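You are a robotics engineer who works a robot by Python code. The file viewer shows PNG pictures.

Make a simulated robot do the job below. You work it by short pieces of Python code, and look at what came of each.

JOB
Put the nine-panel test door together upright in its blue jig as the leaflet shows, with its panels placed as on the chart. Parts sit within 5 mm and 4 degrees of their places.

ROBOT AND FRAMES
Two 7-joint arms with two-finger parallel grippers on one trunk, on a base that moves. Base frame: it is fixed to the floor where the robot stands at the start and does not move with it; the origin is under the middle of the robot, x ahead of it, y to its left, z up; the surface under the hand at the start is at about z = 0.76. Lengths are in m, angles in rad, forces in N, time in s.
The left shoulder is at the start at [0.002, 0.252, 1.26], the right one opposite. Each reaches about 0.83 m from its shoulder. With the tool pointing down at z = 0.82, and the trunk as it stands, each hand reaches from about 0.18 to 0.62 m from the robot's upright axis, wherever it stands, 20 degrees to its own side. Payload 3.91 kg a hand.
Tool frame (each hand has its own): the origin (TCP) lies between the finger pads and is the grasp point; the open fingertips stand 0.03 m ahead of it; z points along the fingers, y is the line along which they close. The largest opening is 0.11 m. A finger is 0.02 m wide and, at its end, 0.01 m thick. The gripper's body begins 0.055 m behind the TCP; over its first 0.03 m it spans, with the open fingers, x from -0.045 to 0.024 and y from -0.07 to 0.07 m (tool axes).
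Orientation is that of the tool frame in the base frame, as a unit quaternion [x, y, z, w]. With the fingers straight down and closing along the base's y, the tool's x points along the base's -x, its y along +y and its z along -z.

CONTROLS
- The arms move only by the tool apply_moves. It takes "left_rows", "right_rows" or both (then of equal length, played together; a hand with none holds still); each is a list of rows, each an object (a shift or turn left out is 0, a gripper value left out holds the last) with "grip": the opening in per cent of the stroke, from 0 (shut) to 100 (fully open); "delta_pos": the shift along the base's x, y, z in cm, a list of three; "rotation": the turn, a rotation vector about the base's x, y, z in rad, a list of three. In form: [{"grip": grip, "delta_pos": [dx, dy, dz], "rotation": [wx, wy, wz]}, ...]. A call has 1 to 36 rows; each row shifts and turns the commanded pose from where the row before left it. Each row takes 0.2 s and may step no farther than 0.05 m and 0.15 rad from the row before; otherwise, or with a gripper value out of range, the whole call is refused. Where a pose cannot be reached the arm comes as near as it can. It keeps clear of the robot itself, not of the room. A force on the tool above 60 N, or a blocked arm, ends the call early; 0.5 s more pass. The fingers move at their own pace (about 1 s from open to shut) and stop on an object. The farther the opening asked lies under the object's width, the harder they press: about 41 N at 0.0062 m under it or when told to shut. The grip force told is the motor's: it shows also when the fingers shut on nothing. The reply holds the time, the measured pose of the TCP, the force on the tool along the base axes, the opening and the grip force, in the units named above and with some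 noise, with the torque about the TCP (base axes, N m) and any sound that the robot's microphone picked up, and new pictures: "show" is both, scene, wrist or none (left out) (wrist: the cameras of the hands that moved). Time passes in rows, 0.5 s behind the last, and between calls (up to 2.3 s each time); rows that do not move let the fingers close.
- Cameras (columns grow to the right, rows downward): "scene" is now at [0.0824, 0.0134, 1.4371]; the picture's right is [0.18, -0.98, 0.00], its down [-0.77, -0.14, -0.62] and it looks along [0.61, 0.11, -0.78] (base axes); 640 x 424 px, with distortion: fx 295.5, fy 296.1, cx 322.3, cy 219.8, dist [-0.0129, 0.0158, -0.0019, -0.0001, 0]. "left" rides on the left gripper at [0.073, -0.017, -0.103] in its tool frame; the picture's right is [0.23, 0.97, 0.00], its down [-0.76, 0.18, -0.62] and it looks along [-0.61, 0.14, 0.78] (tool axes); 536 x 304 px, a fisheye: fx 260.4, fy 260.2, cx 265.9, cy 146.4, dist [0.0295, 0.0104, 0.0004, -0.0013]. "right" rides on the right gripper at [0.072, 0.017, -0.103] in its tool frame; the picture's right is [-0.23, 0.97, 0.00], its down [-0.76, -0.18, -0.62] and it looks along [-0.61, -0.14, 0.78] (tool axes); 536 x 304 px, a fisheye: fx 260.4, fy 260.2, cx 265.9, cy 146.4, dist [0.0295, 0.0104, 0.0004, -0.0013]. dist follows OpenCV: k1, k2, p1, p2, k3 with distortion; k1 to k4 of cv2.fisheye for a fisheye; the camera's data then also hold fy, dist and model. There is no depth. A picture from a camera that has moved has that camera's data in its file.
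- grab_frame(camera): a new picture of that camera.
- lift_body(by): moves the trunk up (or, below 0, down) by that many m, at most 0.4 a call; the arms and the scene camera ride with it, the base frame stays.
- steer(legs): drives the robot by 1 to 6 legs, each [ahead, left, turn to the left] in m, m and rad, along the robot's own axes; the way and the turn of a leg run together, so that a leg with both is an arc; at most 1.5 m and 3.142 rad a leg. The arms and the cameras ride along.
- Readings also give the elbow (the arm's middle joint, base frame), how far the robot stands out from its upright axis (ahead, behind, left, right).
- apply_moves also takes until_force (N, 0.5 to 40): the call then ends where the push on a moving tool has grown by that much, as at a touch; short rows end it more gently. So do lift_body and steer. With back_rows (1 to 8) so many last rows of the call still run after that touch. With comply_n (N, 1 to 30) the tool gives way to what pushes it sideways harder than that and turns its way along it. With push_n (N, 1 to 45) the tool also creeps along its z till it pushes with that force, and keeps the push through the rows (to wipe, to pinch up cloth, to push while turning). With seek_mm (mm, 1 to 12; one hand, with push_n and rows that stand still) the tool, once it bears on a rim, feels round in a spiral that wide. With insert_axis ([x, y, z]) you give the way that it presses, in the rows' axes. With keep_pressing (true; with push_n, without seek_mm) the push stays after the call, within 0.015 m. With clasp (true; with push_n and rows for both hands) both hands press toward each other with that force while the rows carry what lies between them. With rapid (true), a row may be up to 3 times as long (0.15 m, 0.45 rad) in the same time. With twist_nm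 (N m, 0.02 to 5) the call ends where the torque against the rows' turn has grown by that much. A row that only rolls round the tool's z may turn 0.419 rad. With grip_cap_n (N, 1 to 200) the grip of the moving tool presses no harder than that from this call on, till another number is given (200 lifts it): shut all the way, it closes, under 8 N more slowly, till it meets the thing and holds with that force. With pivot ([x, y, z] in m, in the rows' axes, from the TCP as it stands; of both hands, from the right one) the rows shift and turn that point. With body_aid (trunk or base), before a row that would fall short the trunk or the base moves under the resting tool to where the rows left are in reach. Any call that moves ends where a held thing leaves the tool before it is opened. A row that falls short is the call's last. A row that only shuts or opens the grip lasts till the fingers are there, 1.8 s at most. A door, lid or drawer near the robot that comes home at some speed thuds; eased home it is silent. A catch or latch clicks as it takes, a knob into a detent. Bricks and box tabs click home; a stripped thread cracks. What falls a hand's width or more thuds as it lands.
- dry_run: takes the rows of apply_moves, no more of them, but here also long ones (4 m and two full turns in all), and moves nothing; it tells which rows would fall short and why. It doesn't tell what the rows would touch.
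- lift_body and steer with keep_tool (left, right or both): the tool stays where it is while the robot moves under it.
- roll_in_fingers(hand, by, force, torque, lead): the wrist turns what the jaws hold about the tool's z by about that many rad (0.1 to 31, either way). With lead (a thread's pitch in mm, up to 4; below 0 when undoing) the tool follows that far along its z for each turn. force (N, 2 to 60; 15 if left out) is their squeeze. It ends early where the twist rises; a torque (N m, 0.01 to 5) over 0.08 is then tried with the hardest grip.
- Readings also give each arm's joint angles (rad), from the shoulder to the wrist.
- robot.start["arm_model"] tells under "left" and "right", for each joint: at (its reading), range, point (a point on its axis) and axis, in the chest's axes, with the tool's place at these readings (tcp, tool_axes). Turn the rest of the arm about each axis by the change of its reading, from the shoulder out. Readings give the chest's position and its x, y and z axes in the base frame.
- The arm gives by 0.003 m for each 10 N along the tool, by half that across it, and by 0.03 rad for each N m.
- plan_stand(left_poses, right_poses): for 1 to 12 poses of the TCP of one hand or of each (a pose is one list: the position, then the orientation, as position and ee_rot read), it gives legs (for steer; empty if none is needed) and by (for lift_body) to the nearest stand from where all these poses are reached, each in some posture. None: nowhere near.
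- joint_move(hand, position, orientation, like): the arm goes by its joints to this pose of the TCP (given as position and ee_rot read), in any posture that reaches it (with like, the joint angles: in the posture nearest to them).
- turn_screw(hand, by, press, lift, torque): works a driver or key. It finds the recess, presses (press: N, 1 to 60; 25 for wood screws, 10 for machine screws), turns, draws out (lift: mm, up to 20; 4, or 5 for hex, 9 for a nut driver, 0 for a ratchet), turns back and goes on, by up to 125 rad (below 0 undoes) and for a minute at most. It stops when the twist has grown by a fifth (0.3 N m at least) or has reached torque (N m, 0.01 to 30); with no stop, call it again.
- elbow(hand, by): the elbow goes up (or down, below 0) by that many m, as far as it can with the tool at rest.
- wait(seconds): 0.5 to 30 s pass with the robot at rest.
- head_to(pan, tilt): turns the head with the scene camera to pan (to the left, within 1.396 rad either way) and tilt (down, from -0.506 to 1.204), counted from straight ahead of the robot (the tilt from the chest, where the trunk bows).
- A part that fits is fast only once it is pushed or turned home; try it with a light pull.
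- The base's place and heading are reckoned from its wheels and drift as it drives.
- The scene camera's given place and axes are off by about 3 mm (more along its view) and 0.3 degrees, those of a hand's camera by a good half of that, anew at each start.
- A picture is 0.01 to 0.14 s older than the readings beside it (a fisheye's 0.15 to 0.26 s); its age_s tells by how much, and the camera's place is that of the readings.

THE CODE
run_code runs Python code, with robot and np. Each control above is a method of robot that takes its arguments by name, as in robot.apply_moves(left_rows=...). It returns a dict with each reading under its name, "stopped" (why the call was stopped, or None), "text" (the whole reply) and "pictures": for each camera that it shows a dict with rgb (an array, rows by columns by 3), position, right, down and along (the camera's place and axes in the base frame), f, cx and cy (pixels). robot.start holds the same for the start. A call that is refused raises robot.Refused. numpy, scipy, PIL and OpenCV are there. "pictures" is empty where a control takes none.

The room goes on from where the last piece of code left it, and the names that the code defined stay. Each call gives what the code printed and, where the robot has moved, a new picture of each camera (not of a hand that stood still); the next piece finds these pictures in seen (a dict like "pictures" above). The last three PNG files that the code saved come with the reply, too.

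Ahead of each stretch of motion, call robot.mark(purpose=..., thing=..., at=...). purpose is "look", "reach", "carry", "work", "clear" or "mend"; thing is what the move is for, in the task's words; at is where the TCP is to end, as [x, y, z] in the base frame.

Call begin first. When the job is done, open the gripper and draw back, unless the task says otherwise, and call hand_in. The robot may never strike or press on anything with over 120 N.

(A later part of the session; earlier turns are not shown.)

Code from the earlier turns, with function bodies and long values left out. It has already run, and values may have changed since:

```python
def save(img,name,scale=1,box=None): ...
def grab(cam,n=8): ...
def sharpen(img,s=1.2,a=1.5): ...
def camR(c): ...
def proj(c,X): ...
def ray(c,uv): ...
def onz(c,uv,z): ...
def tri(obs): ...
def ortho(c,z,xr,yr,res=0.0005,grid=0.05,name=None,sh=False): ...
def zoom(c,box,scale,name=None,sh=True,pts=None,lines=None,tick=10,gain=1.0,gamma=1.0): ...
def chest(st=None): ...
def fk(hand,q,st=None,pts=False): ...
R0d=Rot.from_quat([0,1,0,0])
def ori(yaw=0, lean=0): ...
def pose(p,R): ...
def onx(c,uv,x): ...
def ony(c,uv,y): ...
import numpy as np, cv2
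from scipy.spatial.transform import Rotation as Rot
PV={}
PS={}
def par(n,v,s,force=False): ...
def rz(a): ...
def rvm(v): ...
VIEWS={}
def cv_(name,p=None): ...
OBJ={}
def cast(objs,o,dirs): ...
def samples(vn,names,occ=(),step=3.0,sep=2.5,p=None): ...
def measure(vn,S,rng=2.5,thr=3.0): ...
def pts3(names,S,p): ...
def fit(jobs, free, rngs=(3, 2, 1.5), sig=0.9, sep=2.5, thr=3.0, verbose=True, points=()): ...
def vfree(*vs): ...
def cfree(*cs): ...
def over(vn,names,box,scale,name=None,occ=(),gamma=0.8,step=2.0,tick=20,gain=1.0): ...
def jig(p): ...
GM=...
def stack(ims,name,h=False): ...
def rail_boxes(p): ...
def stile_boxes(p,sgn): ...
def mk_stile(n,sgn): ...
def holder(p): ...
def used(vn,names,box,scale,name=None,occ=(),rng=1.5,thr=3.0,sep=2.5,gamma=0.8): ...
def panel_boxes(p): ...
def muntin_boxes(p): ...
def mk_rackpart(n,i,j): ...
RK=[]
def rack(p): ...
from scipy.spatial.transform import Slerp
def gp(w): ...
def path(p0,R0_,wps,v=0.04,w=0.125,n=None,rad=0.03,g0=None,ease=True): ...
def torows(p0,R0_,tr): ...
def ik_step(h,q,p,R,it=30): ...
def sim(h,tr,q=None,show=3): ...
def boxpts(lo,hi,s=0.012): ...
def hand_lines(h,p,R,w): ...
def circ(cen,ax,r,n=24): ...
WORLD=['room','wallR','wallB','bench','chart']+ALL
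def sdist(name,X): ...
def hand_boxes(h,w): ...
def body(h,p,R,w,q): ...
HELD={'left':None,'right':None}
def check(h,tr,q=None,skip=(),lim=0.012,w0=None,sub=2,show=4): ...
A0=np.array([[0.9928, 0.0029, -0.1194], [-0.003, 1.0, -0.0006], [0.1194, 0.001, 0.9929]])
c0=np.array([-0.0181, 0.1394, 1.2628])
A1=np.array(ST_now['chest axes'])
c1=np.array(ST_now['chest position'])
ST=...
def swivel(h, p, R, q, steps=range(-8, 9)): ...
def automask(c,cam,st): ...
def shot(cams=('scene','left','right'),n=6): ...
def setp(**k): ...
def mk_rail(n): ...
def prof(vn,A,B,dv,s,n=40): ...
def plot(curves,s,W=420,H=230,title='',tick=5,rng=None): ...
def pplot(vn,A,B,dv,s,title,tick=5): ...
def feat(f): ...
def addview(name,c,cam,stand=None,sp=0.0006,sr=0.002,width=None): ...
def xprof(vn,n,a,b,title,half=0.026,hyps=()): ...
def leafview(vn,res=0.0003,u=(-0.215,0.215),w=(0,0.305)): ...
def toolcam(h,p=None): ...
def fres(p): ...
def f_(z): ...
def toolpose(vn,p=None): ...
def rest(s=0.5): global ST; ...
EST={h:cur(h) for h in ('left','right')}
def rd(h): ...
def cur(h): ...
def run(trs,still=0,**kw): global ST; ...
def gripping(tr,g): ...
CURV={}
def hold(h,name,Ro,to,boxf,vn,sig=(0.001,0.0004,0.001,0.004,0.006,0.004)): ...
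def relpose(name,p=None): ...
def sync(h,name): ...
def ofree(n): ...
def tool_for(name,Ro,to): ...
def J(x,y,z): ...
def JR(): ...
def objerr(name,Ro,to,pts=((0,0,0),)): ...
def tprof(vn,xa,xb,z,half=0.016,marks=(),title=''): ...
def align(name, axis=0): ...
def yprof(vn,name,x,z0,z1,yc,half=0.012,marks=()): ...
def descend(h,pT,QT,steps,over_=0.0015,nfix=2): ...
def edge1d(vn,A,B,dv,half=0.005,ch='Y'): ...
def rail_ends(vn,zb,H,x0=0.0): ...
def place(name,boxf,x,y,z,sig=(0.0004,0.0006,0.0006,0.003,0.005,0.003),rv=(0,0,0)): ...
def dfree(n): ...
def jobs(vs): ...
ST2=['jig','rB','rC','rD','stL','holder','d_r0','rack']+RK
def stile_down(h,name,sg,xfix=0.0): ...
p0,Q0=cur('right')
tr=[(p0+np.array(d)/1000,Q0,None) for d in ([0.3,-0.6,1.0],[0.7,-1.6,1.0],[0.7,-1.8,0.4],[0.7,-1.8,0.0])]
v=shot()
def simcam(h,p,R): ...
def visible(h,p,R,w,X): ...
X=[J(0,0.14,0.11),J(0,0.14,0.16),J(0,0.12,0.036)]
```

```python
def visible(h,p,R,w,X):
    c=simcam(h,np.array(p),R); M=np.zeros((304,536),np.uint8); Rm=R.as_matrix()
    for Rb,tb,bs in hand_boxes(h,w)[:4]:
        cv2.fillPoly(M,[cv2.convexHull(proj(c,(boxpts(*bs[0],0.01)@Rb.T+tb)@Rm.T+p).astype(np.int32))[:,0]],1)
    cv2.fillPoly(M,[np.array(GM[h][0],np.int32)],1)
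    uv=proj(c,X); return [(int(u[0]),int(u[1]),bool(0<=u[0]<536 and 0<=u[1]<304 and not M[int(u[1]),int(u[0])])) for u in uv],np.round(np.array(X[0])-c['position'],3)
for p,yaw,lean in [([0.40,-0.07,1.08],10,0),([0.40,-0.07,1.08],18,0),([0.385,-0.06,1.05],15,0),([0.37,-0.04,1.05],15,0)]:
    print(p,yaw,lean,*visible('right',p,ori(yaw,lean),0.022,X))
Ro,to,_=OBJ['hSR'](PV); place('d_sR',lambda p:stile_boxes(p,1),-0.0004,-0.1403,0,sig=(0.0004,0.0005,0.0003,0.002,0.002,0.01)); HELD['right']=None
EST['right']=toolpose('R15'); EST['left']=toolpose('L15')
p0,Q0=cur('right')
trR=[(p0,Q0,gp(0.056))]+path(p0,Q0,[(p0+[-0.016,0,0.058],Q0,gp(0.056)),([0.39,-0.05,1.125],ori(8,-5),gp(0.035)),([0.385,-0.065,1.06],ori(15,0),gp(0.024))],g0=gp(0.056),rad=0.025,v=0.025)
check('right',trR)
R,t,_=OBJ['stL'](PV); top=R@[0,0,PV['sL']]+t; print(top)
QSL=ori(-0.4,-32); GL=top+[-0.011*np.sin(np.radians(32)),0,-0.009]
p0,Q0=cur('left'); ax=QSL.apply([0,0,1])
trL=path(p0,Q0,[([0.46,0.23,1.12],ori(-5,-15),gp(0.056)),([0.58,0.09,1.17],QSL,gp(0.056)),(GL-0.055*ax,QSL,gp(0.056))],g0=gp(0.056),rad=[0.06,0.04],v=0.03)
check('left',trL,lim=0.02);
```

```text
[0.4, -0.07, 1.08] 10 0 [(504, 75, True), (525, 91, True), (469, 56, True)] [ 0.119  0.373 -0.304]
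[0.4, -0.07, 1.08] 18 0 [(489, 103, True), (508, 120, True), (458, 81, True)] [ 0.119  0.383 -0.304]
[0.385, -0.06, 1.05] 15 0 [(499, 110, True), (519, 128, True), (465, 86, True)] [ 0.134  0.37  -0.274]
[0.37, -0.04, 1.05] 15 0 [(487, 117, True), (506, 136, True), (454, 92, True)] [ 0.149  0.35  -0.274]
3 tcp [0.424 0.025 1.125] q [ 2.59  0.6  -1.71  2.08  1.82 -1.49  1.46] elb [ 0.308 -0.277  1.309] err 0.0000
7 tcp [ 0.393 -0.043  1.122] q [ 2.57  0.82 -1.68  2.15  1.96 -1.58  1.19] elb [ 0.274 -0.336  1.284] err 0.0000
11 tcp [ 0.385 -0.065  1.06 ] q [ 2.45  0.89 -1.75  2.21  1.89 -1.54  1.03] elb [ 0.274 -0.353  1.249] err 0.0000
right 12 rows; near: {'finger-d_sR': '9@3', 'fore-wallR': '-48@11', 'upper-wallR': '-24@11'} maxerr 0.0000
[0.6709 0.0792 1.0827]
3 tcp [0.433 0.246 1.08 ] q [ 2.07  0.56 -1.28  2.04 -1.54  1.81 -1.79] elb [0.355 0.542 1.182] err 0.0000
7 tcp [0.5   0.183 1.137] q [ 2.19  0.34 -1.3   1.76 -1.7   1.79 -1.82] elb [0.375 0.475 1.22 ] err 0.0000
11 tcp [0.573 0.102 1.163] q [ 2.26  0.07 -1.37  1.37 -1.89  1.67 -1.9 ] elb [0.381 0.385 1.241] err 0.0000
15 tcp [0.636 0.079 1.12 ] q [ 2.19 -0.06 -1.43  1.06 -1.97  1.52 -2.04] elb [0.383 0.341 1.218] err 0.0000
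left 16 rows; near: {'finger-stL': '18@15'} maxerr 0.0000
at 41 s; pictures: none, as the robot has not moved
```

```python
def M_(lean,yaw=90): return Rot.from_euler('z',yaw+np.degrees(PV['jh']),degrees=True)*R0d*Rot.from_euler('y',-lean,degrees=True)
print(M_(20).apply([0,0,1]),M_(20).apply([1,0,0]))
def raise_to(h,q,p,R,z):
    qq,e=ik_step(h,q,p,R,100); n0=None
    for k in range(200):
        t,Rt,P,A=fk(h,qq,pts=True)
        if P[3][2]>=z: break
        Jm=np.vstack([np.cross(A,t-P).T,A.T]); n=np.linalg.svd(Jm)[2][-1]; n*=np.sign(fk(h,qq+1e-3*n,pts=True)[2][3][2]-P[3][2])
        q2,e=ik_step(h,qq+0.03*n,p,R)
        if np.linalg.norm(q2-qq)<0.005: break
        qq=q2
    return qq
def rackpos(i,j): 
    R,t,bs=OBJ[('p' if i<3 else 'm')+f'{i}{j}'](PV); return t+[0,0,bs[0][1][2]]
place('d_sL',lambda p:stile_boxes(p,-1),0,0.1403,0,sig=(0.0004,0.0005,0.0003,0.002,0.002,0.01))
def tour(h,q,poses,verbose=True):
    p,R=poses[0][:2]
    for nm,(pp,RR) in [(a[2],a[:2]) for a in poses[1:]]:
        tr=path(p,R,[(pp,RR)],ease=False); out=sim(h,tr,q,show=0); q=out[-1][0]; p,R=np.array(pp),RR
        if nm:
            B=body(h,p,R,0.02,q); s=''
            for k in ('body','cam','wrist','fore','upper'):
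                d={n:(sdist(n,B[k][0])-B[k][1]).min() for n in ('wallR','d_sR','d_sL','jig','chart','bench','leaf')}; n=min(d,key=d.get)
                if d[n]<0.03: s+=f' {k}-{n}:{d[n]*1000:.0f}'
            print(f'{nm:8s}',np.round(q,2),'elb',np.round(out[-1][1][3],2),'err %.3f'%max(o[2] for o in out),s)
    return q
up=lambda p,z:np.array([p[0],p[1],z])
def row_tour(k,items):
    P=[]
    for nm,(i,j),dy,lean,yd in items:
        g=rackpos(i,j)+[0,dy,0.01]; d=J(0,yd+dy,0.036+0.0885*k+0.078); Q=M_(lean)
        P+=[(up(g,0.96),Q,''),(g,Q,f'{nm}@rack'),(up(g,0.98),Q,''),(np.array([0.35,0.0,1.0+0.05*k]),Q,''),(up(d,d[2]+0.09),Q,''),(d,Q,f'{nm}@door'),(up(d,d[2]+0.09),Q,''),(np.array([0.35,0.0,1.0+0.05*k]),Q,'')]
    return P
W0=(np.array([0.36,0.0,1.05]),ori(10),'')
items=[('L',(2,0),-0.027,-10,0.0896),('R',(0,2),0.03,25,-0.0896),('mL',(3,0),0,-3,0.0448),('mR',(4,2),0.008,18,-0.0448),('C',(1,1),0.01,5,0)]
for z in (1.38,1.42):
    q=raise_to('right',ST['right_joint angles'],W0[0],W0[1],z); print(z,np.round(q,2),fk('right',q,pts=True)[2][3])
    tour('right',q,[W0]+row_tour(0,items))
```

```text
[ 0.0032  0.342  -0.9397] [-0.0087 -0.9397 -0.342 ]
1.38 [ 2.93  0.51 -2.27  2.25  2.16 -1.04  1.11] [ 0.26   -0.2554  1.3818]
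L@rack   [ 2.42  0.7  -2.48  2.02  1.53 -1.04 -0.35] elb [ 0.31 -0.31  1.24] err 0.000  fore-wallR:-9 upper-wallR:11
L@door   [ 2.26 -0.27 -2.16  1.32  2.   -1.21 -0.16] elb [0.37 0.   1.22] err 0.000  body-d_sL:-2 wrist-d_sL:-23 fore-d_sL:11
R@rack   [ 2.6   1.75 -2.5   2.08  1.74 -1.17 -1.29] elb [ 0.04 -0.44  1.11] err 0.000  cam-wallR:-30 wrist-wallR:-23 fore-wallR:-130 upper-wallR:-107
R@door   [ 2.27  0.41 -2.2   1.92  1.76 -0.57 -0.25] elb [ 0.37 -0.23  1.22] err 0.000  body-d_sR:-1 cam-d_sR:-4 wrist-d_sR:-59 fore-d_sR:-36
mL@rack  [ 2.35  0.64 -2.4   1.81  1.7  -0.96 -0.54] elb [ 0.33 -0.3   1.23] err 0.000  fore-wallR:9 upper-wallR:27
mL@door  [ 2.29 -0.15 -2.16  1.47  1.97 -1.05 -0.13] elb [ 0.38 -0.04  1.23] err 0.000  body-d_sL:27 wrist-d_sL:18 fore-d_sR:18
mR@rack  [ 2.19  0.97 -2.28  1.26  2.22 -1.05 -1.56] elb [ 0.27 -0.38  1.17] err 0.000  body-wallR:30 cam-wallR:-46 wrist-wallR:-25 fore-wallR:-71 upper-wallR:-45
mR@door  [ 2.33  0.25 -2.24  1.85  1.83 -0.63 -0.18] elb [ 0.38 -0.17  1.24] err 0.000  cam-d_sR:-10 wrist-d_sR:-23 fore-d_sR:-48
C@rack   [ 2.52  1.16 -2.55  2.18  1.5  -0.97 -0.64] elb [ 0.2  -0.41  1.2 ] err 0.000  fore-wallR:-107 upper-wallR:-77
C@door   [ 2.31  0.02 -2.17  1.66  1.88 -0.89 -0.11] elb [ 0.38 -0.1   1.24] err 0.000  cam-d_sR:23 fore-d_sR:-17
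1.42 [ 2.97  0.48 -2.32  2.25  2.2  -1.    1.08] [ 0.2535 -0.2466  1.3924]
L@rack   [ 2.45  0.67 -2.52  2.02  1.55 -1.   -0.35] elb [ 0.32 -0.31  1.25] err 0.000  fore-wallR:-2 upper-wallR:17
L@door   [ 2.28 -0.28 -2.18  1.32  2.03 -1.19 -0.17] elb [0.37 0.   1.22] err 0.000  body-d_sL:-2 wrist-d_sL:-23 fore-d_sL:10
R@rack   [ 2.61  1.76 -2.5   2.08  1.74 -1.18 -1.29] elb [ 0.04 -0.44  1.11] err 0.000  cam-wallR:-30 wrist-wallR:-23 fore-wallR:-130 upper-wallR:-107
R@door   [ 2.28  0.41 -2.21  1.92  1.77 -0.57 -0.25] elb [ 0.37 -0.22  1.22] err 0.000  body-d_sR:-1 cam-d_sR:-4 wrist-d_sR:-59 fore-d_sR:-36
mL@rack  [ 2.35  0.64 -2.4   1.81  1.7  -0.96 -0.54] elb [ 0.33 -0.3   1.23] err 0.000  fore-wallR:10 upper-wallR:28
mL@door  [ 2.29 -0.16 -2.16  1.47  1.97 -1.05 -0.13] elb [ 0.38 -0.04  1.23] err 0.000  body-d_sL:27 wrist-d_sL:18 fore-d_sR:18
mR@rack  [ 2.19  0.97 -2.28  1.26  2.23 -1.05 -1.56] elb [ 0.27 -0.38  1.17] err 0.000  body-wallR:30 cam-wallR:-46 wrist-wallR:-25 fore-wallR:-71 upper-wallR:-45
mR@door  [ 2.34  0.25 -2.24  1.85  1.83 -0.63 -0.18] elb [ 0.38 -0.17  1.24] err 0.000  cam-d_sR:-10 wrist-d_sR:-23 fore-d_sR:-48
C@rack   [ 2.51  1.16 -2.55  2.18  1.5  -0.97 -0.64] elb [ 0.2  -0.41  1.2 ] err 0.000  fore-wallR:-108 upper-wallR:-78
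C@door   [ 2.31  0.02 -2.17  1.66  1.88 -0.9  -0.11] elb [ 0.38 -0.1   1.24] err 0.000  cam-d_sR:23 fore-d_sR:-18
at 41 s; pictures: none, as the robot has not moved
```

```python
def M_(lean,yaw=90): return Rot.from_euler('z',yaw+np.degrees(PV['jh']),degrees=True)*R0d*Rot.from_euler('y',lean,degrees=True)
ST_real=dict(ST)
def stand(dy,topfrac,dx=0):
    global ST
    Rm=Slerp([0,1],Rot.from_matrix([A1.T,A0.T]))(topfrac).as_matrix()
    ST={**ST_real,'chest axes':Rm.T,'chest position':c1+topfrac*(c0-c1)+[dx,dy,0]}
for dy,tf in ((0,1),(0.15,0),(0.12,1)):
    stand(dy,tf); print('--- dy',dy,'top',tf)
    q=raise_to('right',ST_real['right_joint angles'],W0[0],W0[1],1.6); print(np.round(q,2),fk('right',q,pts=True)[2][3])
    tour('right',q,[W0]+row_tour(0,items))
ST=dict(ST_real)
```

```text
--- dy 0 top 1
[ 2.45  0.26 -2.57  2.08  2.12 -0.69  1.  ] [ 0.2558 -0.1808  1.4676]
L@rack   [ 1.8   0.69 -2.47  1.61  1.85 -0.62 -0.87] elb [ 0.27 -0.31  1.27] err 0.000  fore-wallR:-5 upper-wallR:15
L@door   [ 1.68 -0.16 -2.23  1.15  1.95 -0.81 -0.39] elb [ 0.33 -0.04  1.24] err 0.000  body-d_sL:25 fore-d_sR:16
R@rack   [ 1.79  0.94 -2.51  1.97  1.04 -1.18 -0.3 ] elb [ 0.22 -0.37  1.26] err 0.000  fore-wallR:-64 upper-wallR:-39
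R@door   [ 1.6  -0.1  -2.15  1.14  1.59 -1.43 -0.28] elb [ 0.33 -0.05  1.21] err 0.000  cam-d_sR:20 fore-d_sR:-3
mL@rack  [ 1.57  0.62 -2.08  1.37  1.63 -0.95 -0.81] elb [ 0.29 -0.28  1.21] err 0.000  fore-wallR:22
mL@door  [ 1.55 -0.09 -2.    1.13  1.63 -1.09 -0.32] elb [ 0.33 -0.05  1.2 ] err 0.000  fore-d_sR:5
mR@rack  [ 1.55  0.59 -2.19  0.93  1.59 -1.07 -1.12] elb [ 0.29 -0.28  1.2 ] err 0.000  cam-wallR:24 fore-wallR:29
mR@door  [ 1.6  -0.09 -2.11  1.16  1.6  -1.35 -0.28] elb [ 0.33 -0.06  1.21] err 0.000  cam-d_sR:25 fore-d_sR:-1
C@rack   [ 1.72  0.9  -2.31  1.83  1.32 -0.95 -0.53] elb [ 0.23 -0.36  1.25] err 0.000  fore-wallR:-55 upper-wallR:-30
C@door   [ 1.58 -0.08 -2.06  1.16  1.64 -1.17 -0.3 ] elb [ 0.33 -0.06  1.21] err 0.000  fore-d_sR:3
--- dy 0.15 top 0
[ 2.97  1.07 -2.35  2.31  1.94 -1.38  0.85] [ 0.1793 -0.246   1.2863]
L@rack   [ 2.48  1.25 -2.49  1.81  1.79 -1.   -1.17] elb [ 0.18 -0.27  1.19] err 0.000 
L@door   [ 2.35  0.33 -2.24  1.89  1.79 -0.78 -0.19] elb [ 0.37 -0.05  1.24] err 0.000  body-d_sL:25 fore-d_sR:8
R@rack   [ 2.67  1.74 -2.56  2.1   0.91 -1.54 -1.06] elb [ 0.04 -0.3   1.11] err 0.000  fore-wallR:10
R@door   [ 2.27  0.38 -2.2   1.89  1.59 -1.43 -0.13] elb [ 0.37 -0.06  1.22] err 0.000  cam-d_sR:20 fore-d_sR:-13
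mL@rack  [ 2.27  1.06 -2.26  1.68  1.7  -1.07 -1.03] elb [ 0.24 -0.24  1.18] err 0.000 
mL@door  [ 2.26  0.38 -2.12  1.88  1.68 -1.02 -0.15] elb [ 0.37 -0.06  1.22] err 0.000  fore-d_sR:-0
mR@rack  [ 2.19  0.97 -2.32  1.16  1.6  -1.12 -1.34] elb [ 0.27 -0.23  1.17] err 0.000  cam-wallR:24
mR@door  [ 2.29  0.39 -2.19  1.9   1.63 -1.32 -0.14] elb [ 0.37 -0.07  1.22] err 0.000  cam-d_sR:25 fore-d_sR:-8
C@rack   [ 2.58  1.47 -2.52  1.98  1.38 -1.24 -1.03] elb [ 0.12 -0.29  1.16] err 0.000  fore-wallR:11
C@door   [ 2.32  0.37 -2.19  1.9   1.69 -1.09 -0.15] elb [ 0.37 -0.06  1.23] err 0.000  fore-d_sR:2
--- dy 0.12 top 1
[ 2.42  0.75 -2.57  2.15  1.83 -0.95  0.88] [ 0.2091 -0.2068  1.4125]
L@rack   [ 1.76  0.92 -2.41  1.47  1.97 -0.73 -1.27] elb [ 0.22 -0.25  1.25] err 0.000 
L@door   [ 1.74  0.17 -2.26  1.47  1.8  -0.73 -0.38] elb [ 0.34 -0.02  1.26] err 0.000  body-d_sL:25 fore-d_sR:24
R@rack   [ 1.85  1.19 -2.56  1.81  1.01 -1.06 -0.65] elb [ 0.15 -0.29  1.26] err 0.000  fore-wallR:10
R@door   [ 1.67  0.21 -2.2   1.46  1.49 -1.36 -0.27] elb [ 0.33 -0.04  1.23] err 0.000  cam-d_sR:20 fore-d_sR:5
mL@rack  [ 1.6   0.79 -2.14  1.28  1.76 -0.92 -1.13] elb [ 0.25 -0.21  1.22] err 0.000 
mL@door  [ 1.63  0.23 -2.08  1.46  1.59 -0.99 -0.32] elb [ 0.33 -0.04  1.23] err 0.000  fore-d_sR:14
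mR@rack  [ 1.43  0.6  -2.15  0.49  1.79 -1.03 -1.57] elb [ 0.28 -0.16  1.17] err 0.000  cam-wallR:24
mR@door  [ 1.68  0.22 -2.19  1.47  1.53 -1.25 -0.28] elb [ 0.33 -0.04  1.24] err 0.000  cam-d_sR:25 fore-d_sR:9
C@rack   [ 1.8   1.09 -2.43  1.68  1.45 -0.86 -0.92] elb [ 0.18 -0.28  1.26] err 0.000  fore-wallR:27
C@door   [ 1.68  0.22 -2.16  1.48  1.59 -1.06 -0.3 ] elb [ 0.33 -0.04  1.24] err 0.000  fore-d_sR:15
at 41 s; pictures: none, as the robot has not moved
```

```python
def fore_profile(vn,h):
    st=VIEWS[vn]['st']; t,Rt,P,A=fk(h,st[h+'_joint angles'],st,pts=True); W=P[5]; u=(P[4]-W)/np.linalg.norm(P[4]-W); c=cv_(vn)
    d=W+0.1*u-c['position']; n=np.cross(u,d); n/=np.linalg.norm(n)
    S,Rr=np.meshgrid(np.arange(-0.07,0.36,0.0005),np.arange(-0.1,0.1,0.0005)); uv=proj(c,W+S[...,None]*u+Rr[...,None]*n).astype(np.float32)
    im=cv2.remap(VIEWS[vn]['rgb'],uv[...,0],uv[...,1],cv2.INTER_LINEAR)
    for r_ in (-0.06,-0.04,0,0.04,0.06): cv2.line(im,(0,int((r_+0.1)/0.0005)),(im.shape[1],int((r_+0.1)/0.0005)),(0,255,0),1)
    for s_ in np.arange(0,0.36,0.05): cv2.line(im,(int((s_+0.07)/0.0005),0),(int((s_+0.07)/0.0005),400),(255,255,0),1)
    return im
stack([fore_profile('S8','left'),fore_profile('S6','left')],'a.png');
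```

```text
at 41 s; pictures: a.png
```

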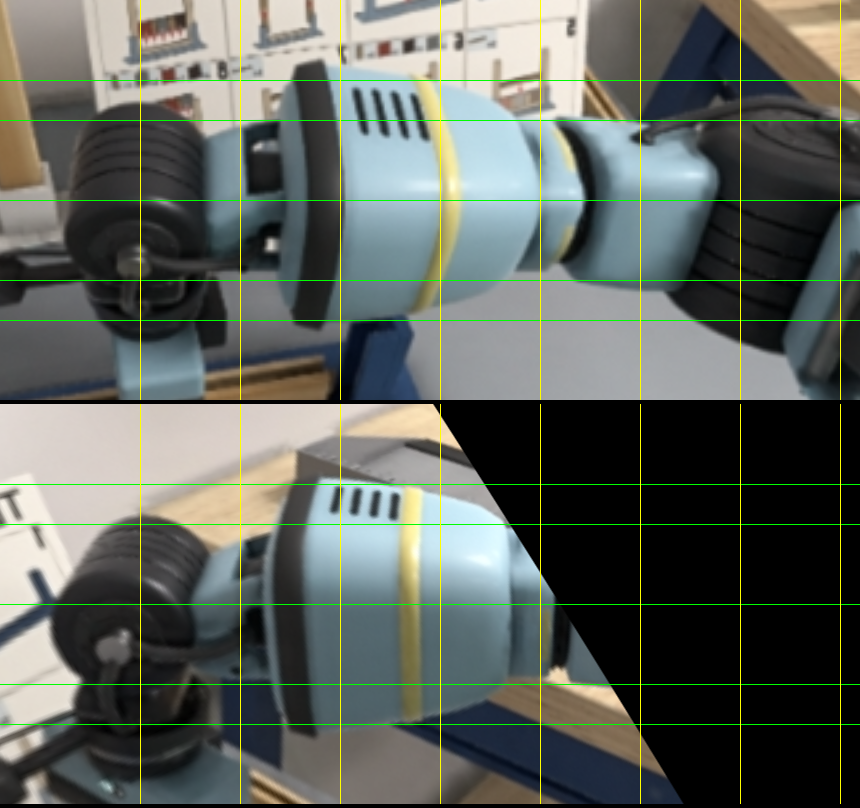

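```python
_body=body
def body(h,p,R,w,q):
    B=_body(h,p,R,w,q); W=B['wrist'][0][2]; E=fk(h,q,pts=True)[2][3]; u=(E-W)/np.linalg.norm(E-W)
    B['fore']=(W+np.array([0.04,0.085,0.11,0.14,0.17,0.2,0.23,0.26,0.309])[:,None]*u,np.array([0.045,0.068,0.066,0.061,0.052,0.044,0.047,0.055,0.074])); return B
def tour(h,q,poses,verbose=True):
    p,R=poses[0][:2]; S=[]
    for nm,(pp,RR) in [(a[2],a[:2]) for a in poses[1:]]:
        tr=path(p,R,[(pp,RR)],ease=False); out=sim(h,tr,q,show=0); q=out[-1][0]; p,R=np.array(pp),RR
        if nm:
            B=body(h,p,R,0.02,q); best=(9,'')
            for k in ('wrist','fore','upper'):
                for n in ('wallR','d_sR','d_sL','jig','chart','bench','leaf'):
                    d=(sdist(n,B[k][0])-B[k][1]).min()
                    if d<best[0]: best=(d,k[0]+n[-2:])
            e=max(o[2] for o in out); S.append(f'{nm}:{best[0]*1000:.0f}{best[1]} J3{q[2]:.1f} J4 {q[3]:.1f}'+(f' ERR{e:.3f}' if e>1e-3 else ''))
    print(' | '.join(S)); return q
items=[('L',(2,0),-0.027,-6,0.0896),('R',(1,2),0.03,28,-0.0896),('mL',(3,0),0,0,0.0448),('mR',(3,1),0.008,22,-0.0448),('C',(1,1),0.015,8,0)]
W0=(np.array([0.37,-0.0,1.05]),ori(10),'')
for dy,tf,dx in ((0.2,0,0),(0.28,0,0),(0.2,1,0),(0.26,1,0),(0.22,0,-0.06)):
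    stand(dy,tf,dx)
    for z in (0,1.6):
        q=raise_to('right',ST_real['right_joint angles'],W0[0],W0[1],z); print('--- dy',dy,'top',tf,'dx',dx,'raised' if z else 'as is',np.round(fk('right',q,pts=True)[2][3],2))
        tour('right',q,[W0]+row_tour(0,items))
ST=dict(ST_real)
```

```text
--- dy 0.2 top 0 dx 0 as is [ 0.16 -0.23  1.2 ]
L@rack:72flR J3-2.1 J4 1.7 | L@door:-2fsR J3-2.0 J4 1.9 | R@rack:60flR J3-2.2 J4 1.8 | R@door:-16fsR J3-2.0 J4 1.9 | mL@rack:78wsR J3-2.0 J4 1.6 | mL@door:-3fsR J3-1.9 J4 1.9 | mR@rack:92fsR J3-2.1 J4 1.6 | mR@door:-11fsR J3-2.0 J4 1.9 | C@rack:60flR J3-2.1 J4 1.9 | C@door:-2fsR J3-2.0 J4 1.9
--- dy 0.2 top 0 dx 0 raised [ 0.15 -0.22  1.25]
L@rack:77flR J3-2.5 J4 1.7 | L@door:29fsR J3-2.3 J4 1.9 | R@rack:61flR J3-2.5 J4 1.8 | R@door:-0fsR J3-2.2 J4 1.9 | mL@rack:78wsR J3-2.3 J4 1.6 | mL@door:17fsR J3-2.1 J4 1.9 | mR@rack:89fsR J3-2.4 J4 1.6 | mR@door:8fsR J3-2.2 J4 1.9 | C@rack:60flR J3-2.5 J4 1.9 | C@door:21fsR J3-2.2 J4 1.9
--- dy 0.28 top 0 dx 0 as is [ 0.12 -0.16  1.18]
L@rack:116fsR J3-2.1 J4 1.5 | L@door:16fsR J3-2.0 J4 2.0 | R@rack:126wlR J3-2.3 J4 1.6 | R@door:5fsR J3-2.1 J4 2.0 | mL@rack:61fsR J3-2.1 J4 1.4 | mL@door:19fsR J3-2.1 J4 2.0 | mR@rack:72fsR J3-2.2 J4 1.4 | mR@door:12fsR J3-2.1 J4 2.0 | C@rack:132wsR J3-2.3 J4 1.7 | C@door:22fsR J3-2.2 J4 2.0
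--- dy 0.28 top 0 dx 0 raised [ 0.11 -0.16  1.19]
L@rack:114fsR J3-2.5 J4 1.5 | L@door:30wsL J3-2.3 J4 2.0 | R@rack:126wlR J3-2.5 J4 1.6 | R@door:13fsR J3-2.3 J4 2.0 | mL@rack:60fsR J3-2.3 J4 1.4 | mL@door:28wsL J3-2.3 J4 2.0 | mR@rack:69fsR J3-2.5 J4 1.4 | mR@door:23fsR J3-2.3 J4 2.0 | C@rack:132wsR J3-2.5 J4 1.7 | C@door:30fsR J3-2.3 J4 2.0
--- dy 0.2 top 1 dx 0 as is [ 0.15 -0.21  1.31]
L@rack:118flR J3-2.2 J4 1.3 | L@door:30wsL J3-2.1 J4 1.6 | R@rack:101flR J3-2.4 J4 1.4 | R@door:21fsR J3-2.2 J4 1.5 | mL@rack:64fsR J3-2.1 J4 1.2 | mL@door:28wsL J3-2.1 J4 1.6 | mR@rack:73fsR J3-2.3 J4 1.1 | mR@door:27fsR J3-2.2 J4 1.6 | C@rack:96flR J3-2.4 J4 1.5 | C@door:31wsL J3-2.2 J4 1.6
--- dy 0.2 top 1 dx 0 raised [ 0.16 -0.19  1.37]
L@rack:116fsR J3-2.4 J4 1.3 | L@door:30wsL J3-2.3 J4 1.6 | R@rack:106flR J3-2.6 J4 1.4 | R@door:25fsR J3-2.3 J4 1.5 | mL@rack:63fsR J3-2.2 J4 1.2 | mL@door:28wsL J3-2.2 J4 1.6 | mR@rack:71fsR J3-2.4 J4 1.1 | mR@door:32fsR J3-2.3 J4 1.6 | C@rack:100flR J3-2.5 J4 1.5 | C@door:31wsL J3-2.3 J4 1.6
--- dy 0.26 top 1 dx 0 as is [ 0.12 -0.16  1.3 ]
L@rack:105fsR J3-2.2 J4 1.1 | L@door:30wsL J3-2.2 J4 1.6 | R@rack:126wlR J3-2.4 J4 1.3 | R@door:30fsR J3-2.2 J4 1.6 | mL@rack:49fsR J3-2.1 J4 1.0 | mL@door:28wsL J3-2.2 J4 1.6 | mR@rack:56fsR J3-2.3 J4 0.9 | mR@door:37fsR J3-2.3 J4 1.6 | C@rack:132wsR J3-2.5 J4 1.4 | C@door:31wsL J3-2.3 J4 1.6
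--- dy 0.26 top 1 dx 0 raised [ 0.12 -0.15  1.34]
L@rack:103fsR J3-2.4 J4 1.1 | L@door:30wsL J3-2.3 J4 1.6 | R@rack:126wlR J3-2.6 J4 1.3 | R@door:34fsR J3-2.3 J4 1.6 | mL@rack:48fsR J3-2.2 J4 1.0 | mL@door:28wsL J3-2.2 J4 1.6 | mR@rack:55fsR J3-2.4 J4 0.9 | mR@door:38wsL J3-2.3 J4 1.6 | C@rack:132wsR J3-2.5 J4 1.4 | C@door:31wsL J3-2.3 J4 1.6
--- dy 0.22 top 0 dx -0.06 as is [ 0.13 -0.19  1.21]
L@rack:112flR J3-2.0 J4 1.4 | L@door:18fsR J3-1.9 J4 1.7 | R@rack:93flR J3-2.1 J4 1.6 | R@door:9fsR J3-2.0 J4 1.7 | mL@rack:68fsR J3-1.9 J4 1.3 | mL@door:18fsR J3-1.9 J4 1.7 | mR@rack:79fsR J3-2.0 J4 1.2 | mR@door:12fsR J3-2.0 J4 1.7 | C@rack:91flR J3-2.1 J4 1.6 | C@door:18fsR J3-1.9 J4 1.7
--- dy 0.22 top 0 dx -0.06 raised [ 0.12 -0.18  1.28]
L@rack:118wsR J3-2.4 J4 1.4 | L@door:30wsL J3-2.3 J4 1.7 | R@rack:99flR J3-2.6 J4 1.6 | R@door:21fsR J3-2.3 J4 1.7 | mL@rack:65fsR J3-2.2 J4 1.3 | mL@door:28wsL J3-2.2 J4 1.7 | mR@rack:75fsR J3-2.4 J4 1.2 | mR@door:27fsR J3-2.3 J4 1.7 | C@rack:97flR J3-2.5 J4 1.6 | C@door:31wsL J3-2.2 J4 1.7
at 41 s; pictures: none, as the robot has not moved
```

```python
from scipy.spatial.distance import cdist
def armgap(trs,w=0.05):
    n=max(len(t) for t in trs.values()); S={}
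    for h in ('left','right'):
        if h in trs: S[h]=[(a[0],a[1],o[0]) for a,o in zip(trs[h],sim(h,trs[h],show=0))]
        else: S[h]=[(*cur(h),np.array(ST[h+'_joint angles']))]
    best=(9,)
    for i in range(n):
        Bs={}
        for h in S:
            p,R,q=S[h][min(i,len(S[h])-1)]; B=body(h,p,R,w,q)
            if HELD[h]: _,Rr,pr,bs=HELD[h]; X=np.vstack([boxpts(lo,hi,0.01) for lo,hi in bs]); B['held']=((X@Rr.T+pr)@R.as_matrix().T+p,np.zeros(len(X)))
            Bs[h]=B
        for a,(X,r) in Bs['left'].items():
            for b,(Y,s) in Bs['right'].items():
                d=(cdist(X,Y)-r[:,None]-s[None]).min()
                if d<best[0]: best=(d,a,b,i)
    print('arm gap %.0f mm'%(best[0]*1000),best[1:])
WORLD.remove('d_sL')
print(visible('right',np.array([0.345,0.03,1.06]),ori(10),0.022,X))
p0,Q0=cur('right')
trR=[(p0,Q0,gp(0.056))]+path(p0,Q0,[(p0+[-0.014,0,0.052],Q0,gp(0.056)),([0.365,0.03,1.125],ori(6,-5),gp(0.04)),([0.345,0.03,1.06],ori(10,0),gp(0.024))],g0=gp(0.056),rad=0.02,v=0.025)
check('right',trR,lim=0.025)
p0,Q0=cur('left')
trL=path(p0,Q0,[([0.47,0.26,1.11],ori(-5,-15),gp(0.056)),([0.60,0.10,1.165],QSL,gp(0.056)),(GL-0.055*ax,QSL,gp(0.056))],g0=gp(0.056),rad=[0.06,0.04],v=0.03)
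trL=[(p0,Q0,gp(0.056))]*3+trL
check('left',trL,lim=0.02); armgap({'left':trL,'right':trR})
```

```text
([(456, 110, True), (475, 130, True), (423, 87, True)], array([ 0.174,  0.273, -0.284]))
3 tcp [0.424 0.026 1.123] q [ 2.58  0.59 -1.71  2.08  1.82 -1.48  1.47] elb [ 0.309 -0.275  1.309] err 0.0000
7 tcp [0.359 0.03  1.104] q [ 2.55  0.6  -1.66  2.18  2.   -1.49  1.42] elb [ 0.312 -0.278  1.301] err 0.0000
10 tcp [0.345 0.03  1.06 ] q [ 2.47  0.6  -1.71  2.24  1.95 -1.44  1.42] elb [ 0.324 -0.277  1.28 ] err 0.0000
right 11 rows; near: {'finger-d_sR': '10@0'} maxerr 0.0000
3 tcp [0.392 0.274 1.019] q [ 1.95  0.66 -1.32  2.17 -1.51  1.77 -1.81] elb [0.339 0.573 1.145] err 0.0000
7 tcp [0.461 0.256 1.095] q [ 2.1   0.57 -1.27  1.98 -1.6   1.8  -1.85] elb [0.352 0.547 1.188] err 0.0000
11 tcp [0.531 0.185 1.136] q [ 2.18  0.33 -1.31  1.68 -1.77  1.75 -1.89] elb [0.377 0.471 1.217] err 0.0000
15 tcp [0.602 0.102 1.156] q [ 2.24  0.04 -1.38  1.26 -1.94  1.62 -1.97] elb [0.383 0.375 1.235] err 0.0000
18 tcp [0.636 0.079 1.12 ] q [ 2.19 -0.06 -1.42  1.06 -1.98  1.52 -2.05] elb [0.383 0.341 1.216] err 0.0000
left 19 rows; near: {'finger-stL': '18@18'} maxerr 0.0000
arm gap 66 mm ('cam', 'body', 12)
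at 41 s; pictures: none, as the robot has not moved
```

```python
p0,Q0=cur('left')
trL=[(p0,Q0,gp(0.056))]*3+path(p0,Q0,[([0.47,0.26,1.11],ori(-5,-15),gp(0.056)),([0.60,0.10,1.165],QSL,gp(0.056)),(GL-0.05*ax,QSL,gp(0.056)),(GL,QSL,gp(0.054))],g0=gp(0.056),rad=[0.06,0.04,0.015],v=0.028)
check('left',trL,lim=0.02,show=0); armgap({'left':trL,'right':trR})
robot.mark(purpose='reach',thing='left stile (right hand lets go of the right stile)',at=list(GL))
run({'left':trL,'right':trR},still=1); v=shot()
ST3=['jig','rB','rC','rD','stL','holder','d_r0','d_sR','rack']+RK
fit([(k,ST3,('leaf',)) for k in v],vfree(*v)+dfree('d_sR'),rngs=(3,2,1.5))
for k in v: print(k,np.round([PV[a]*1000 for a in vfree(k)],1))
p,R=toolpose(v[1]); Ro,to,_=OBJ['stL'](PV); print(R.inv().apply(Ro@[0,0,PV['sL']]+to-p)*1000)
stack([over(v[1],ST3,(150,0,420,190),3),over(v[2],ST3,(220,0,536,190),3)],'a.png');
```

```text
left 22 rows; near: {'finger-stL': '9@21'} maxerr 0.0000
arm gap 66 mm ('cam', 'body', 13)
t 46.2 stopped: None {}
left p [0.6647 0.0792 1.0736] dp mm [-0.4 -0.  -0.1] dr mrad [ 7.4 -2.8  2.9] F [-0.7, -0.1, -0.5] T [-0.01, 0.0, 0.03] w 0.0541 0.2 q [2.135, -0.103, -1.534, 0.932, -1.969, 1.384, -2.086] elb [0.3833, 0.3275, 1.1998]
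right p [0.3436 0.0295 1.058 ] dp mm [-1.4 -0.5 -2. ] dr mrad [-5.5 -6.5 -0.3] F [0.3, -0.3, -1.0] T [0.01, -0.04, 0.02] w 0.0247 0.0 q [2.445, 0.599, -1.71, 2.248, 1.923, -1.442, 1.428] elb [0.3267, -0.2732, 1.2802]
['S16', 'L16', 'R16']
S16:1222/0.17 L16:85/0.49 R16:1354/0.16
d_sR_x=-0.3(0.4); d_sR_y=-140.3(0.3); d_sR_z=-0.0(0.3); d_sR_a=-0.2(1.6); d_sR_b=0.3(2.0); d_sR_h=0.2(9.9)
S16 [ 0.2  0.   0.1 -0.1 -0.3 -0.2]
L16 [ 0.9  0.2 -0.3 -1.   0.9 -0.9]
R16 [ 0.3  0.8  0.  -2.  -0.3  0.4]
[-8.805  -0.3009 -2.8663]
at 46 s; pictures: scene, right, left, a.png
```

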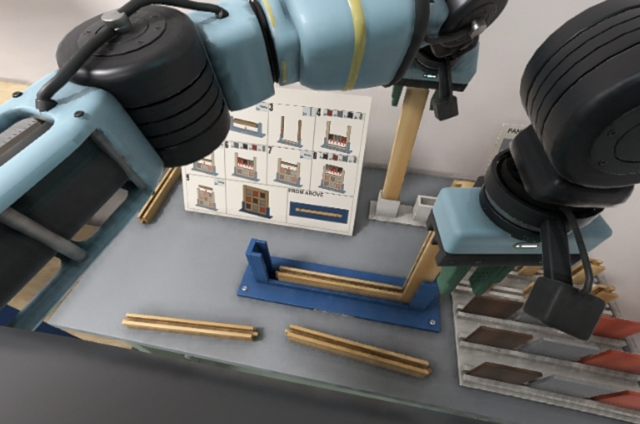

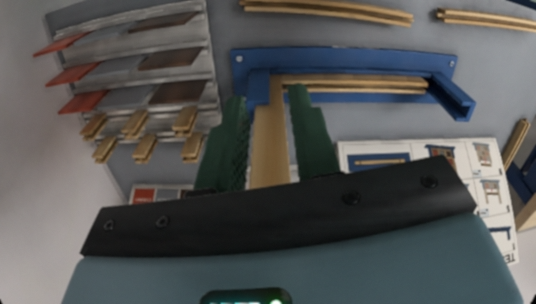

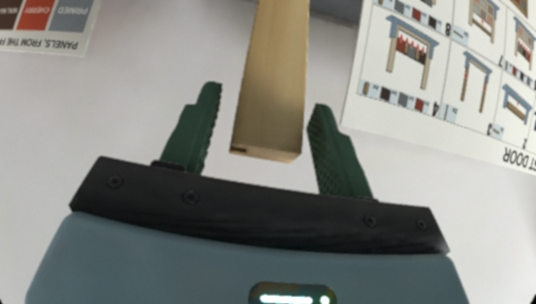

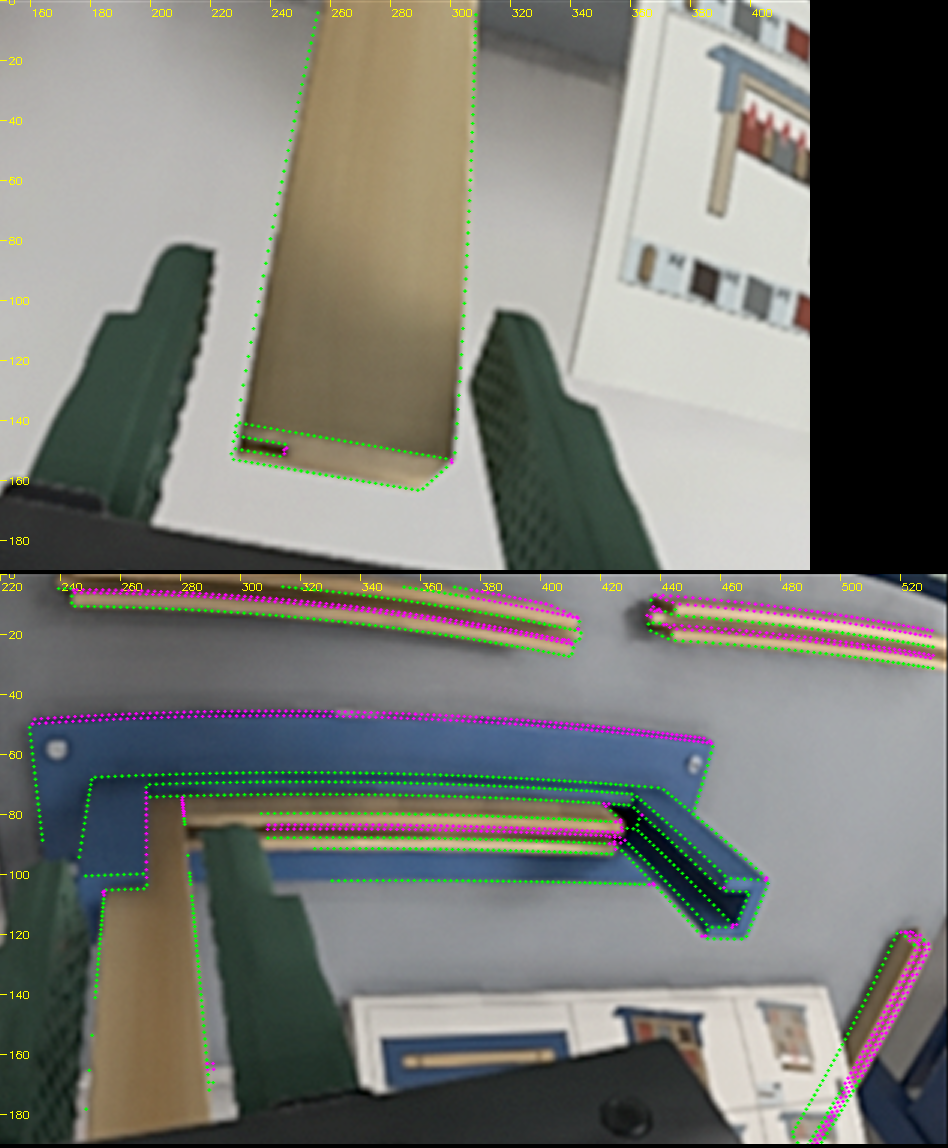

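```python
EST['left']=toolpose(v[1]); EST['right']=toolpose(v[2]); p,R=cur('left')
hold('left','hSL',Ro,to,lambda p:stile_boxes(p,-1),v[1],sig=(0.001,0.0004,0.001,0.004,0.008,0.004)); align('hSL',1); PS['hSL_r1']=0.008; sync('left','hSL'); WORLD.remove('stL')
run({'left':[(p,R,0)]})
p0,Q0=cur('left')
tr=[(p0+[0,0,z],Q0,None) for z in np.linspace(0.005,0.07,14)]
check('left',tr,lim=0.005,skip=('holder',),show=14)
robot.mark(purpose='carry',thing='left stile into the left post of the jig',at=[0.438,0.307,1.077])
r=run({'left':tr},until_force=8)
pT,QT=tool_for('hSL',JR()@rvm([0.001,0,0]),J(0,0.1398,0)); print(pT,(QT*QSL.inv()).as_rotvec())
p0,Q0=cur('left')
tr=path(p0,Q0,[(p0+[-0.006,0,0.035],Q0),([0.56,0.13,pT[2]+0.16],QT),(pT+[0,0,0.165],QT),(pT+[0,0,0.122],QT)],rad=[0.02,0.06,0.025],v=0.03)
check('left',tr,lim=0.025); armgap({'left':tr})
```

```text
t 47.1 stopped: None {'left_mean force': [0.1, 0.24, -0.08], 'right_mean force': [-0.02, 0.03, 0.03]}
left p [0.6649 0.0792 1.0734] dp mm [-0.1 -0.4 -2.2] dr mrad [-5.8  0.9 -0.4] F [0.0, -0.4, -0.8] T [0.05, -0.09, 0.03] w 0.0355 40.6 q [2.135, -0.099, -1.532, 0.935, -1.967, 1.381, -2.084] elb [0.3819, 0.3293, 1.2017]
13 tcp [0.665 0.079 1.145] q [ 2.24 -0.15 -1.47  0.8  -1.9   1.46 -2.19] elb [0.371 0.311 1.238] err 0.0000
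left 14 rows; near: {} maxerr 0.0000
t 50.3 stopped: None {}
left p [0.6638 0.0797 1.1423] dp mm [-1.2  0.2 -2.6] dr mrad [-7.3  4.5 -3.3] F [0.1, -0.3, -1.3] T [-0.01, 0.03, 0.0] w 0.0355 41.4 q [2.243, -0.143, -1.475, 0.82, -1.897, 1.452, -2.18] elb [0.3753, 0.315, 1.2378]
[0.4379 0.3058 1.0779] [ 0.001  -0.0036 -0.0023]
3 tcp [0.615 0.102 1.205] q [ 2.34 -0.01 -1.42  1.09 -1.84  1.6  -2.07] elb [0.369 0.359 1.273] err 0.0000
7 tcp [0.533 0.17  1.239] q [ 2.4   0.26 -1.33  1.56 -1.74  1.76 -1.89] elb [0.358 0.45  1.29 ] err 0.0000
11 tcp [0.465 0.266 1.242] q [ 2.4   0.58 -1.24  1.94 -1.61  1.84 -1.82] elb [0.324 0.548 1.281] err 0.0000
15 tcp [0.438 0.306 1.2  ] q [ 2.34  0.74 -1.23  2.16 -1.61  1.81 -1.77] elb [0.303 0.594 1.253] err 0.0000
left 16 rows; near: {'held-holder': '12@0', 'held-jig': '12@15'} maxerr 0.0000
arm gap 61 mm ('cam', 'wrist', 5)
at 50 s; pictures: scene, left
```

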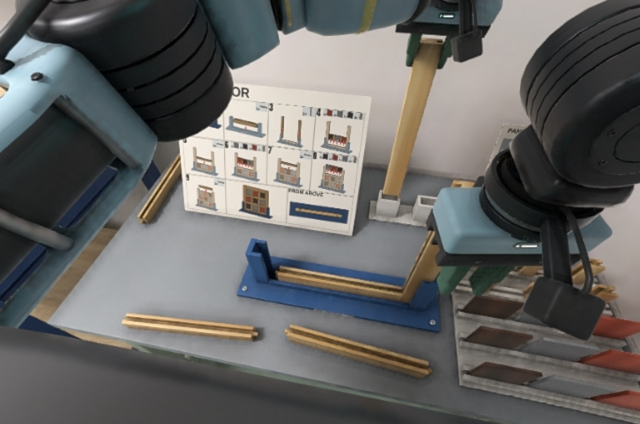

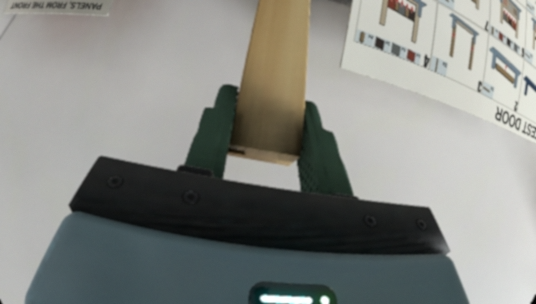

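```python
run({'left':tr},still=2); v=shot(); CURV['left']=v[1]
ST3=['jig','rB','rC','rD','holder','d_r0','d_sR','rack']+RK
def stile_fit(v):
    fit([(k,ST3,('leaf','hSL')) for k in (v[0],v[2])],vfree(v[0],v[2]),rngs=(3,2),verbose=False)
    fit([(k,ST3+['hSL'],('leaf',)) for k in v],vfree(*v)+ofree('hSL'),rngs=(4,3,2,1.5),sep=2.0)
    for k in v: print(k,np.round([PV[a]*1000 for a in vfree(k)],1))
    objerr('hSL',JR(),J(0,0.1406,0),[(0,0,0),(0,0,0.316)])
stile_fit(v)
stack([over(v[2],['jig','hSL','d_r0'],(430,85,510,170),7.5,step=1.5),over(v[0],['jig','hSL','d_r0'],(225,205,290,270),10,step=1.5)],'a.png',h=True);
```

```text
t 54.0 stopped: None {'left_mean force': [0.2, -0.34, -1.19], 'right_mean force': [0.64, -0.17, -0.17]}
left p [0.437  0.3061 1.1984] dp mm [-0.9  0.3 -1.5] dr mrad [-0.9  2.8 -5.3] F [0.3, 0.4, -0.8] T [0.02, 0.0, 0.0] w 0.0355 40.6 q [2.47, 0.764, -1.365, 2.157, -1.555, 1.714, -1.77] elb [0.2894, 0.5981, 1.2751]
['S17', 'L17', 'R17']
S17:1721/0.22 L17:173/0.37 R17:1688/0.17
hSL_t0=-2.0(0.4); hSL_t1=-0.0(0.1); hSL_t2=0.3(0.4); hSL_r0=2.3(1.9); hSL_r1=6.6(2.8); hSL_r2=0.4(1.9)
S17 [-0.4  0.1 -0.2  0.3 -0.2 -0.2]
L17 [-0.1  0.2 -0.3 -1.   0.9  1.7]
R17 [ 0.1  1.2  0.4 -0.9 -0.1  0.8]
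hSL rot err mrad [-0.5  7.7 -6.1] pos err mm [array([ -0.59,  -1.66, 122.74]), array([  1.83,  -1.52, 122.74])]
at 54 s; pictures: scene, left, a.png
```

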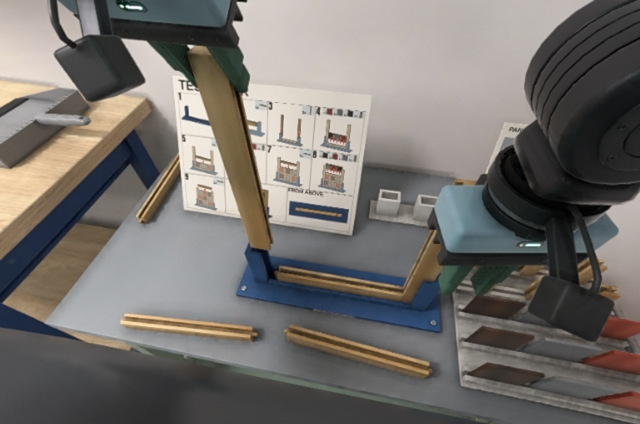

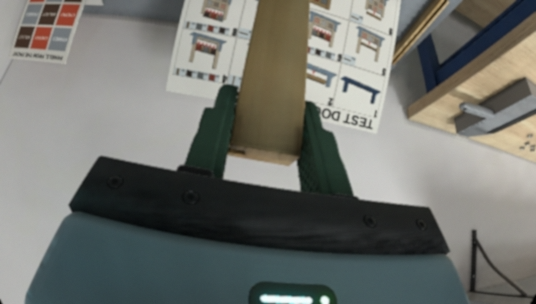

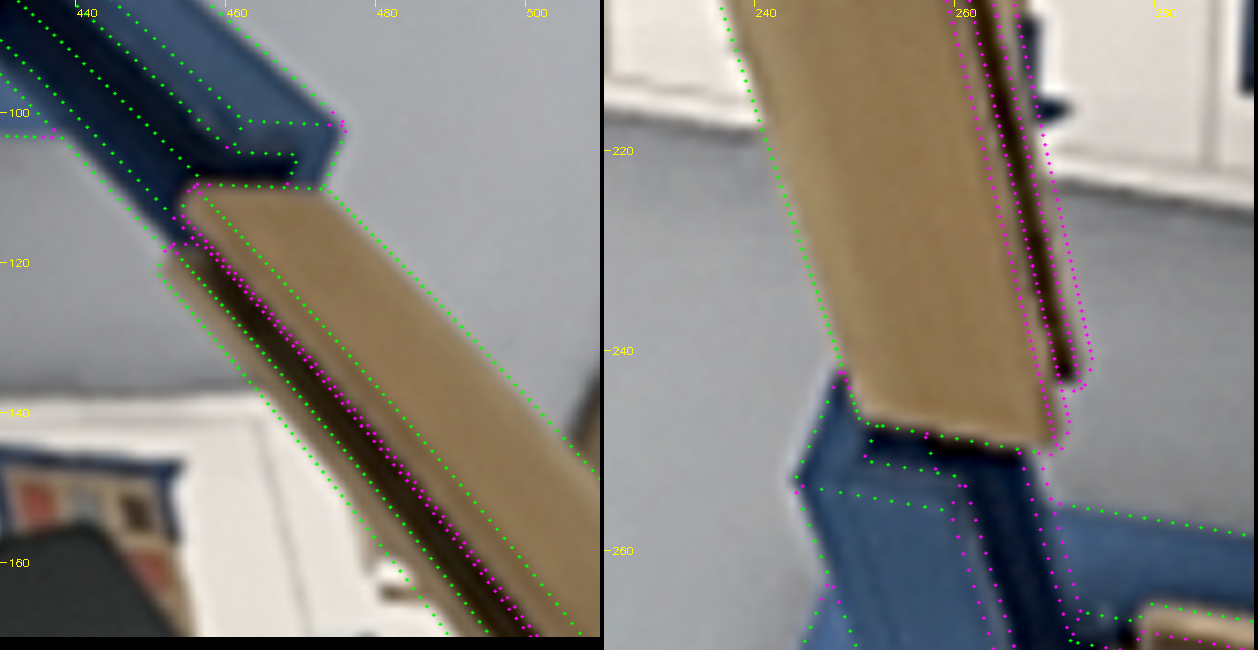

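```python
EST['left']=toolpose(v[1])
pT,QT=tool_for('hSL',JR()@rvm([0.001,0,0]),J(-0.0002,0.1393,0.1135))
tr=descend('left',pT,QT,[(0,3)],nfix=2)
run({'left':tr},still=2); v=shot(); CURV['left']=v[1]; stile_fit(v)
stack([over(v[2],['jig','hSL','d_r0'],(440,92,490,135),13,step=1.5),over(v[0],['jig','hSL','d_r0'],(238,228,282,268),14,step=1.5)],'a.png',h=True);
```

```text
t 55.3 stopped: None {'left_mean force': [-0.32, -0.23, -1.04], 'right_mean force': [0.45, -0.07, 0.14]}
left p [0.4351 0.3049 1.1889] dp mm [-0.7 -0.5 -1.7] dr mrad [-3.5 -0.7  3.2] F [-0.2, -0.6, -0.4] T [0.03, 0.01, -0.01] w 0.0355 41.3 q [2.456, 0.77, -1.374, 2.189, -1.578, 1.707, -1.738] elb [0.2915, 0.603, 1.2704]
['S18', 'L18', 'R18']
S18:1690/0.21 L18:180/0.38 R18:1684/0.18
hSL_t0=-1.8(0.4); hSL_t1=-0.1(0.1); hSL_t2=0.1(0.4); hSL_r0=1.8(2.0); hSL_r1=7.2(2.9); hSL_r2=0.7(1.9)
S18 [-0.4  0.  -0.2  0.1 -0.2 -0.1]
L18 [-0.  -0.1 -0.4  0.4 -0.2  0.8]
R18 [ 0.2  1.1  0.2 -1.  -0.2  0.5]
hSL rot err mrad [0.3 1.6 1.9] pos err mm [array([ -0.6 ,  -1.98, 113.06]), array([ -0.1 ,  -2.07, 113.06])]
at 55 s; pictures: scene, left, a.png
```

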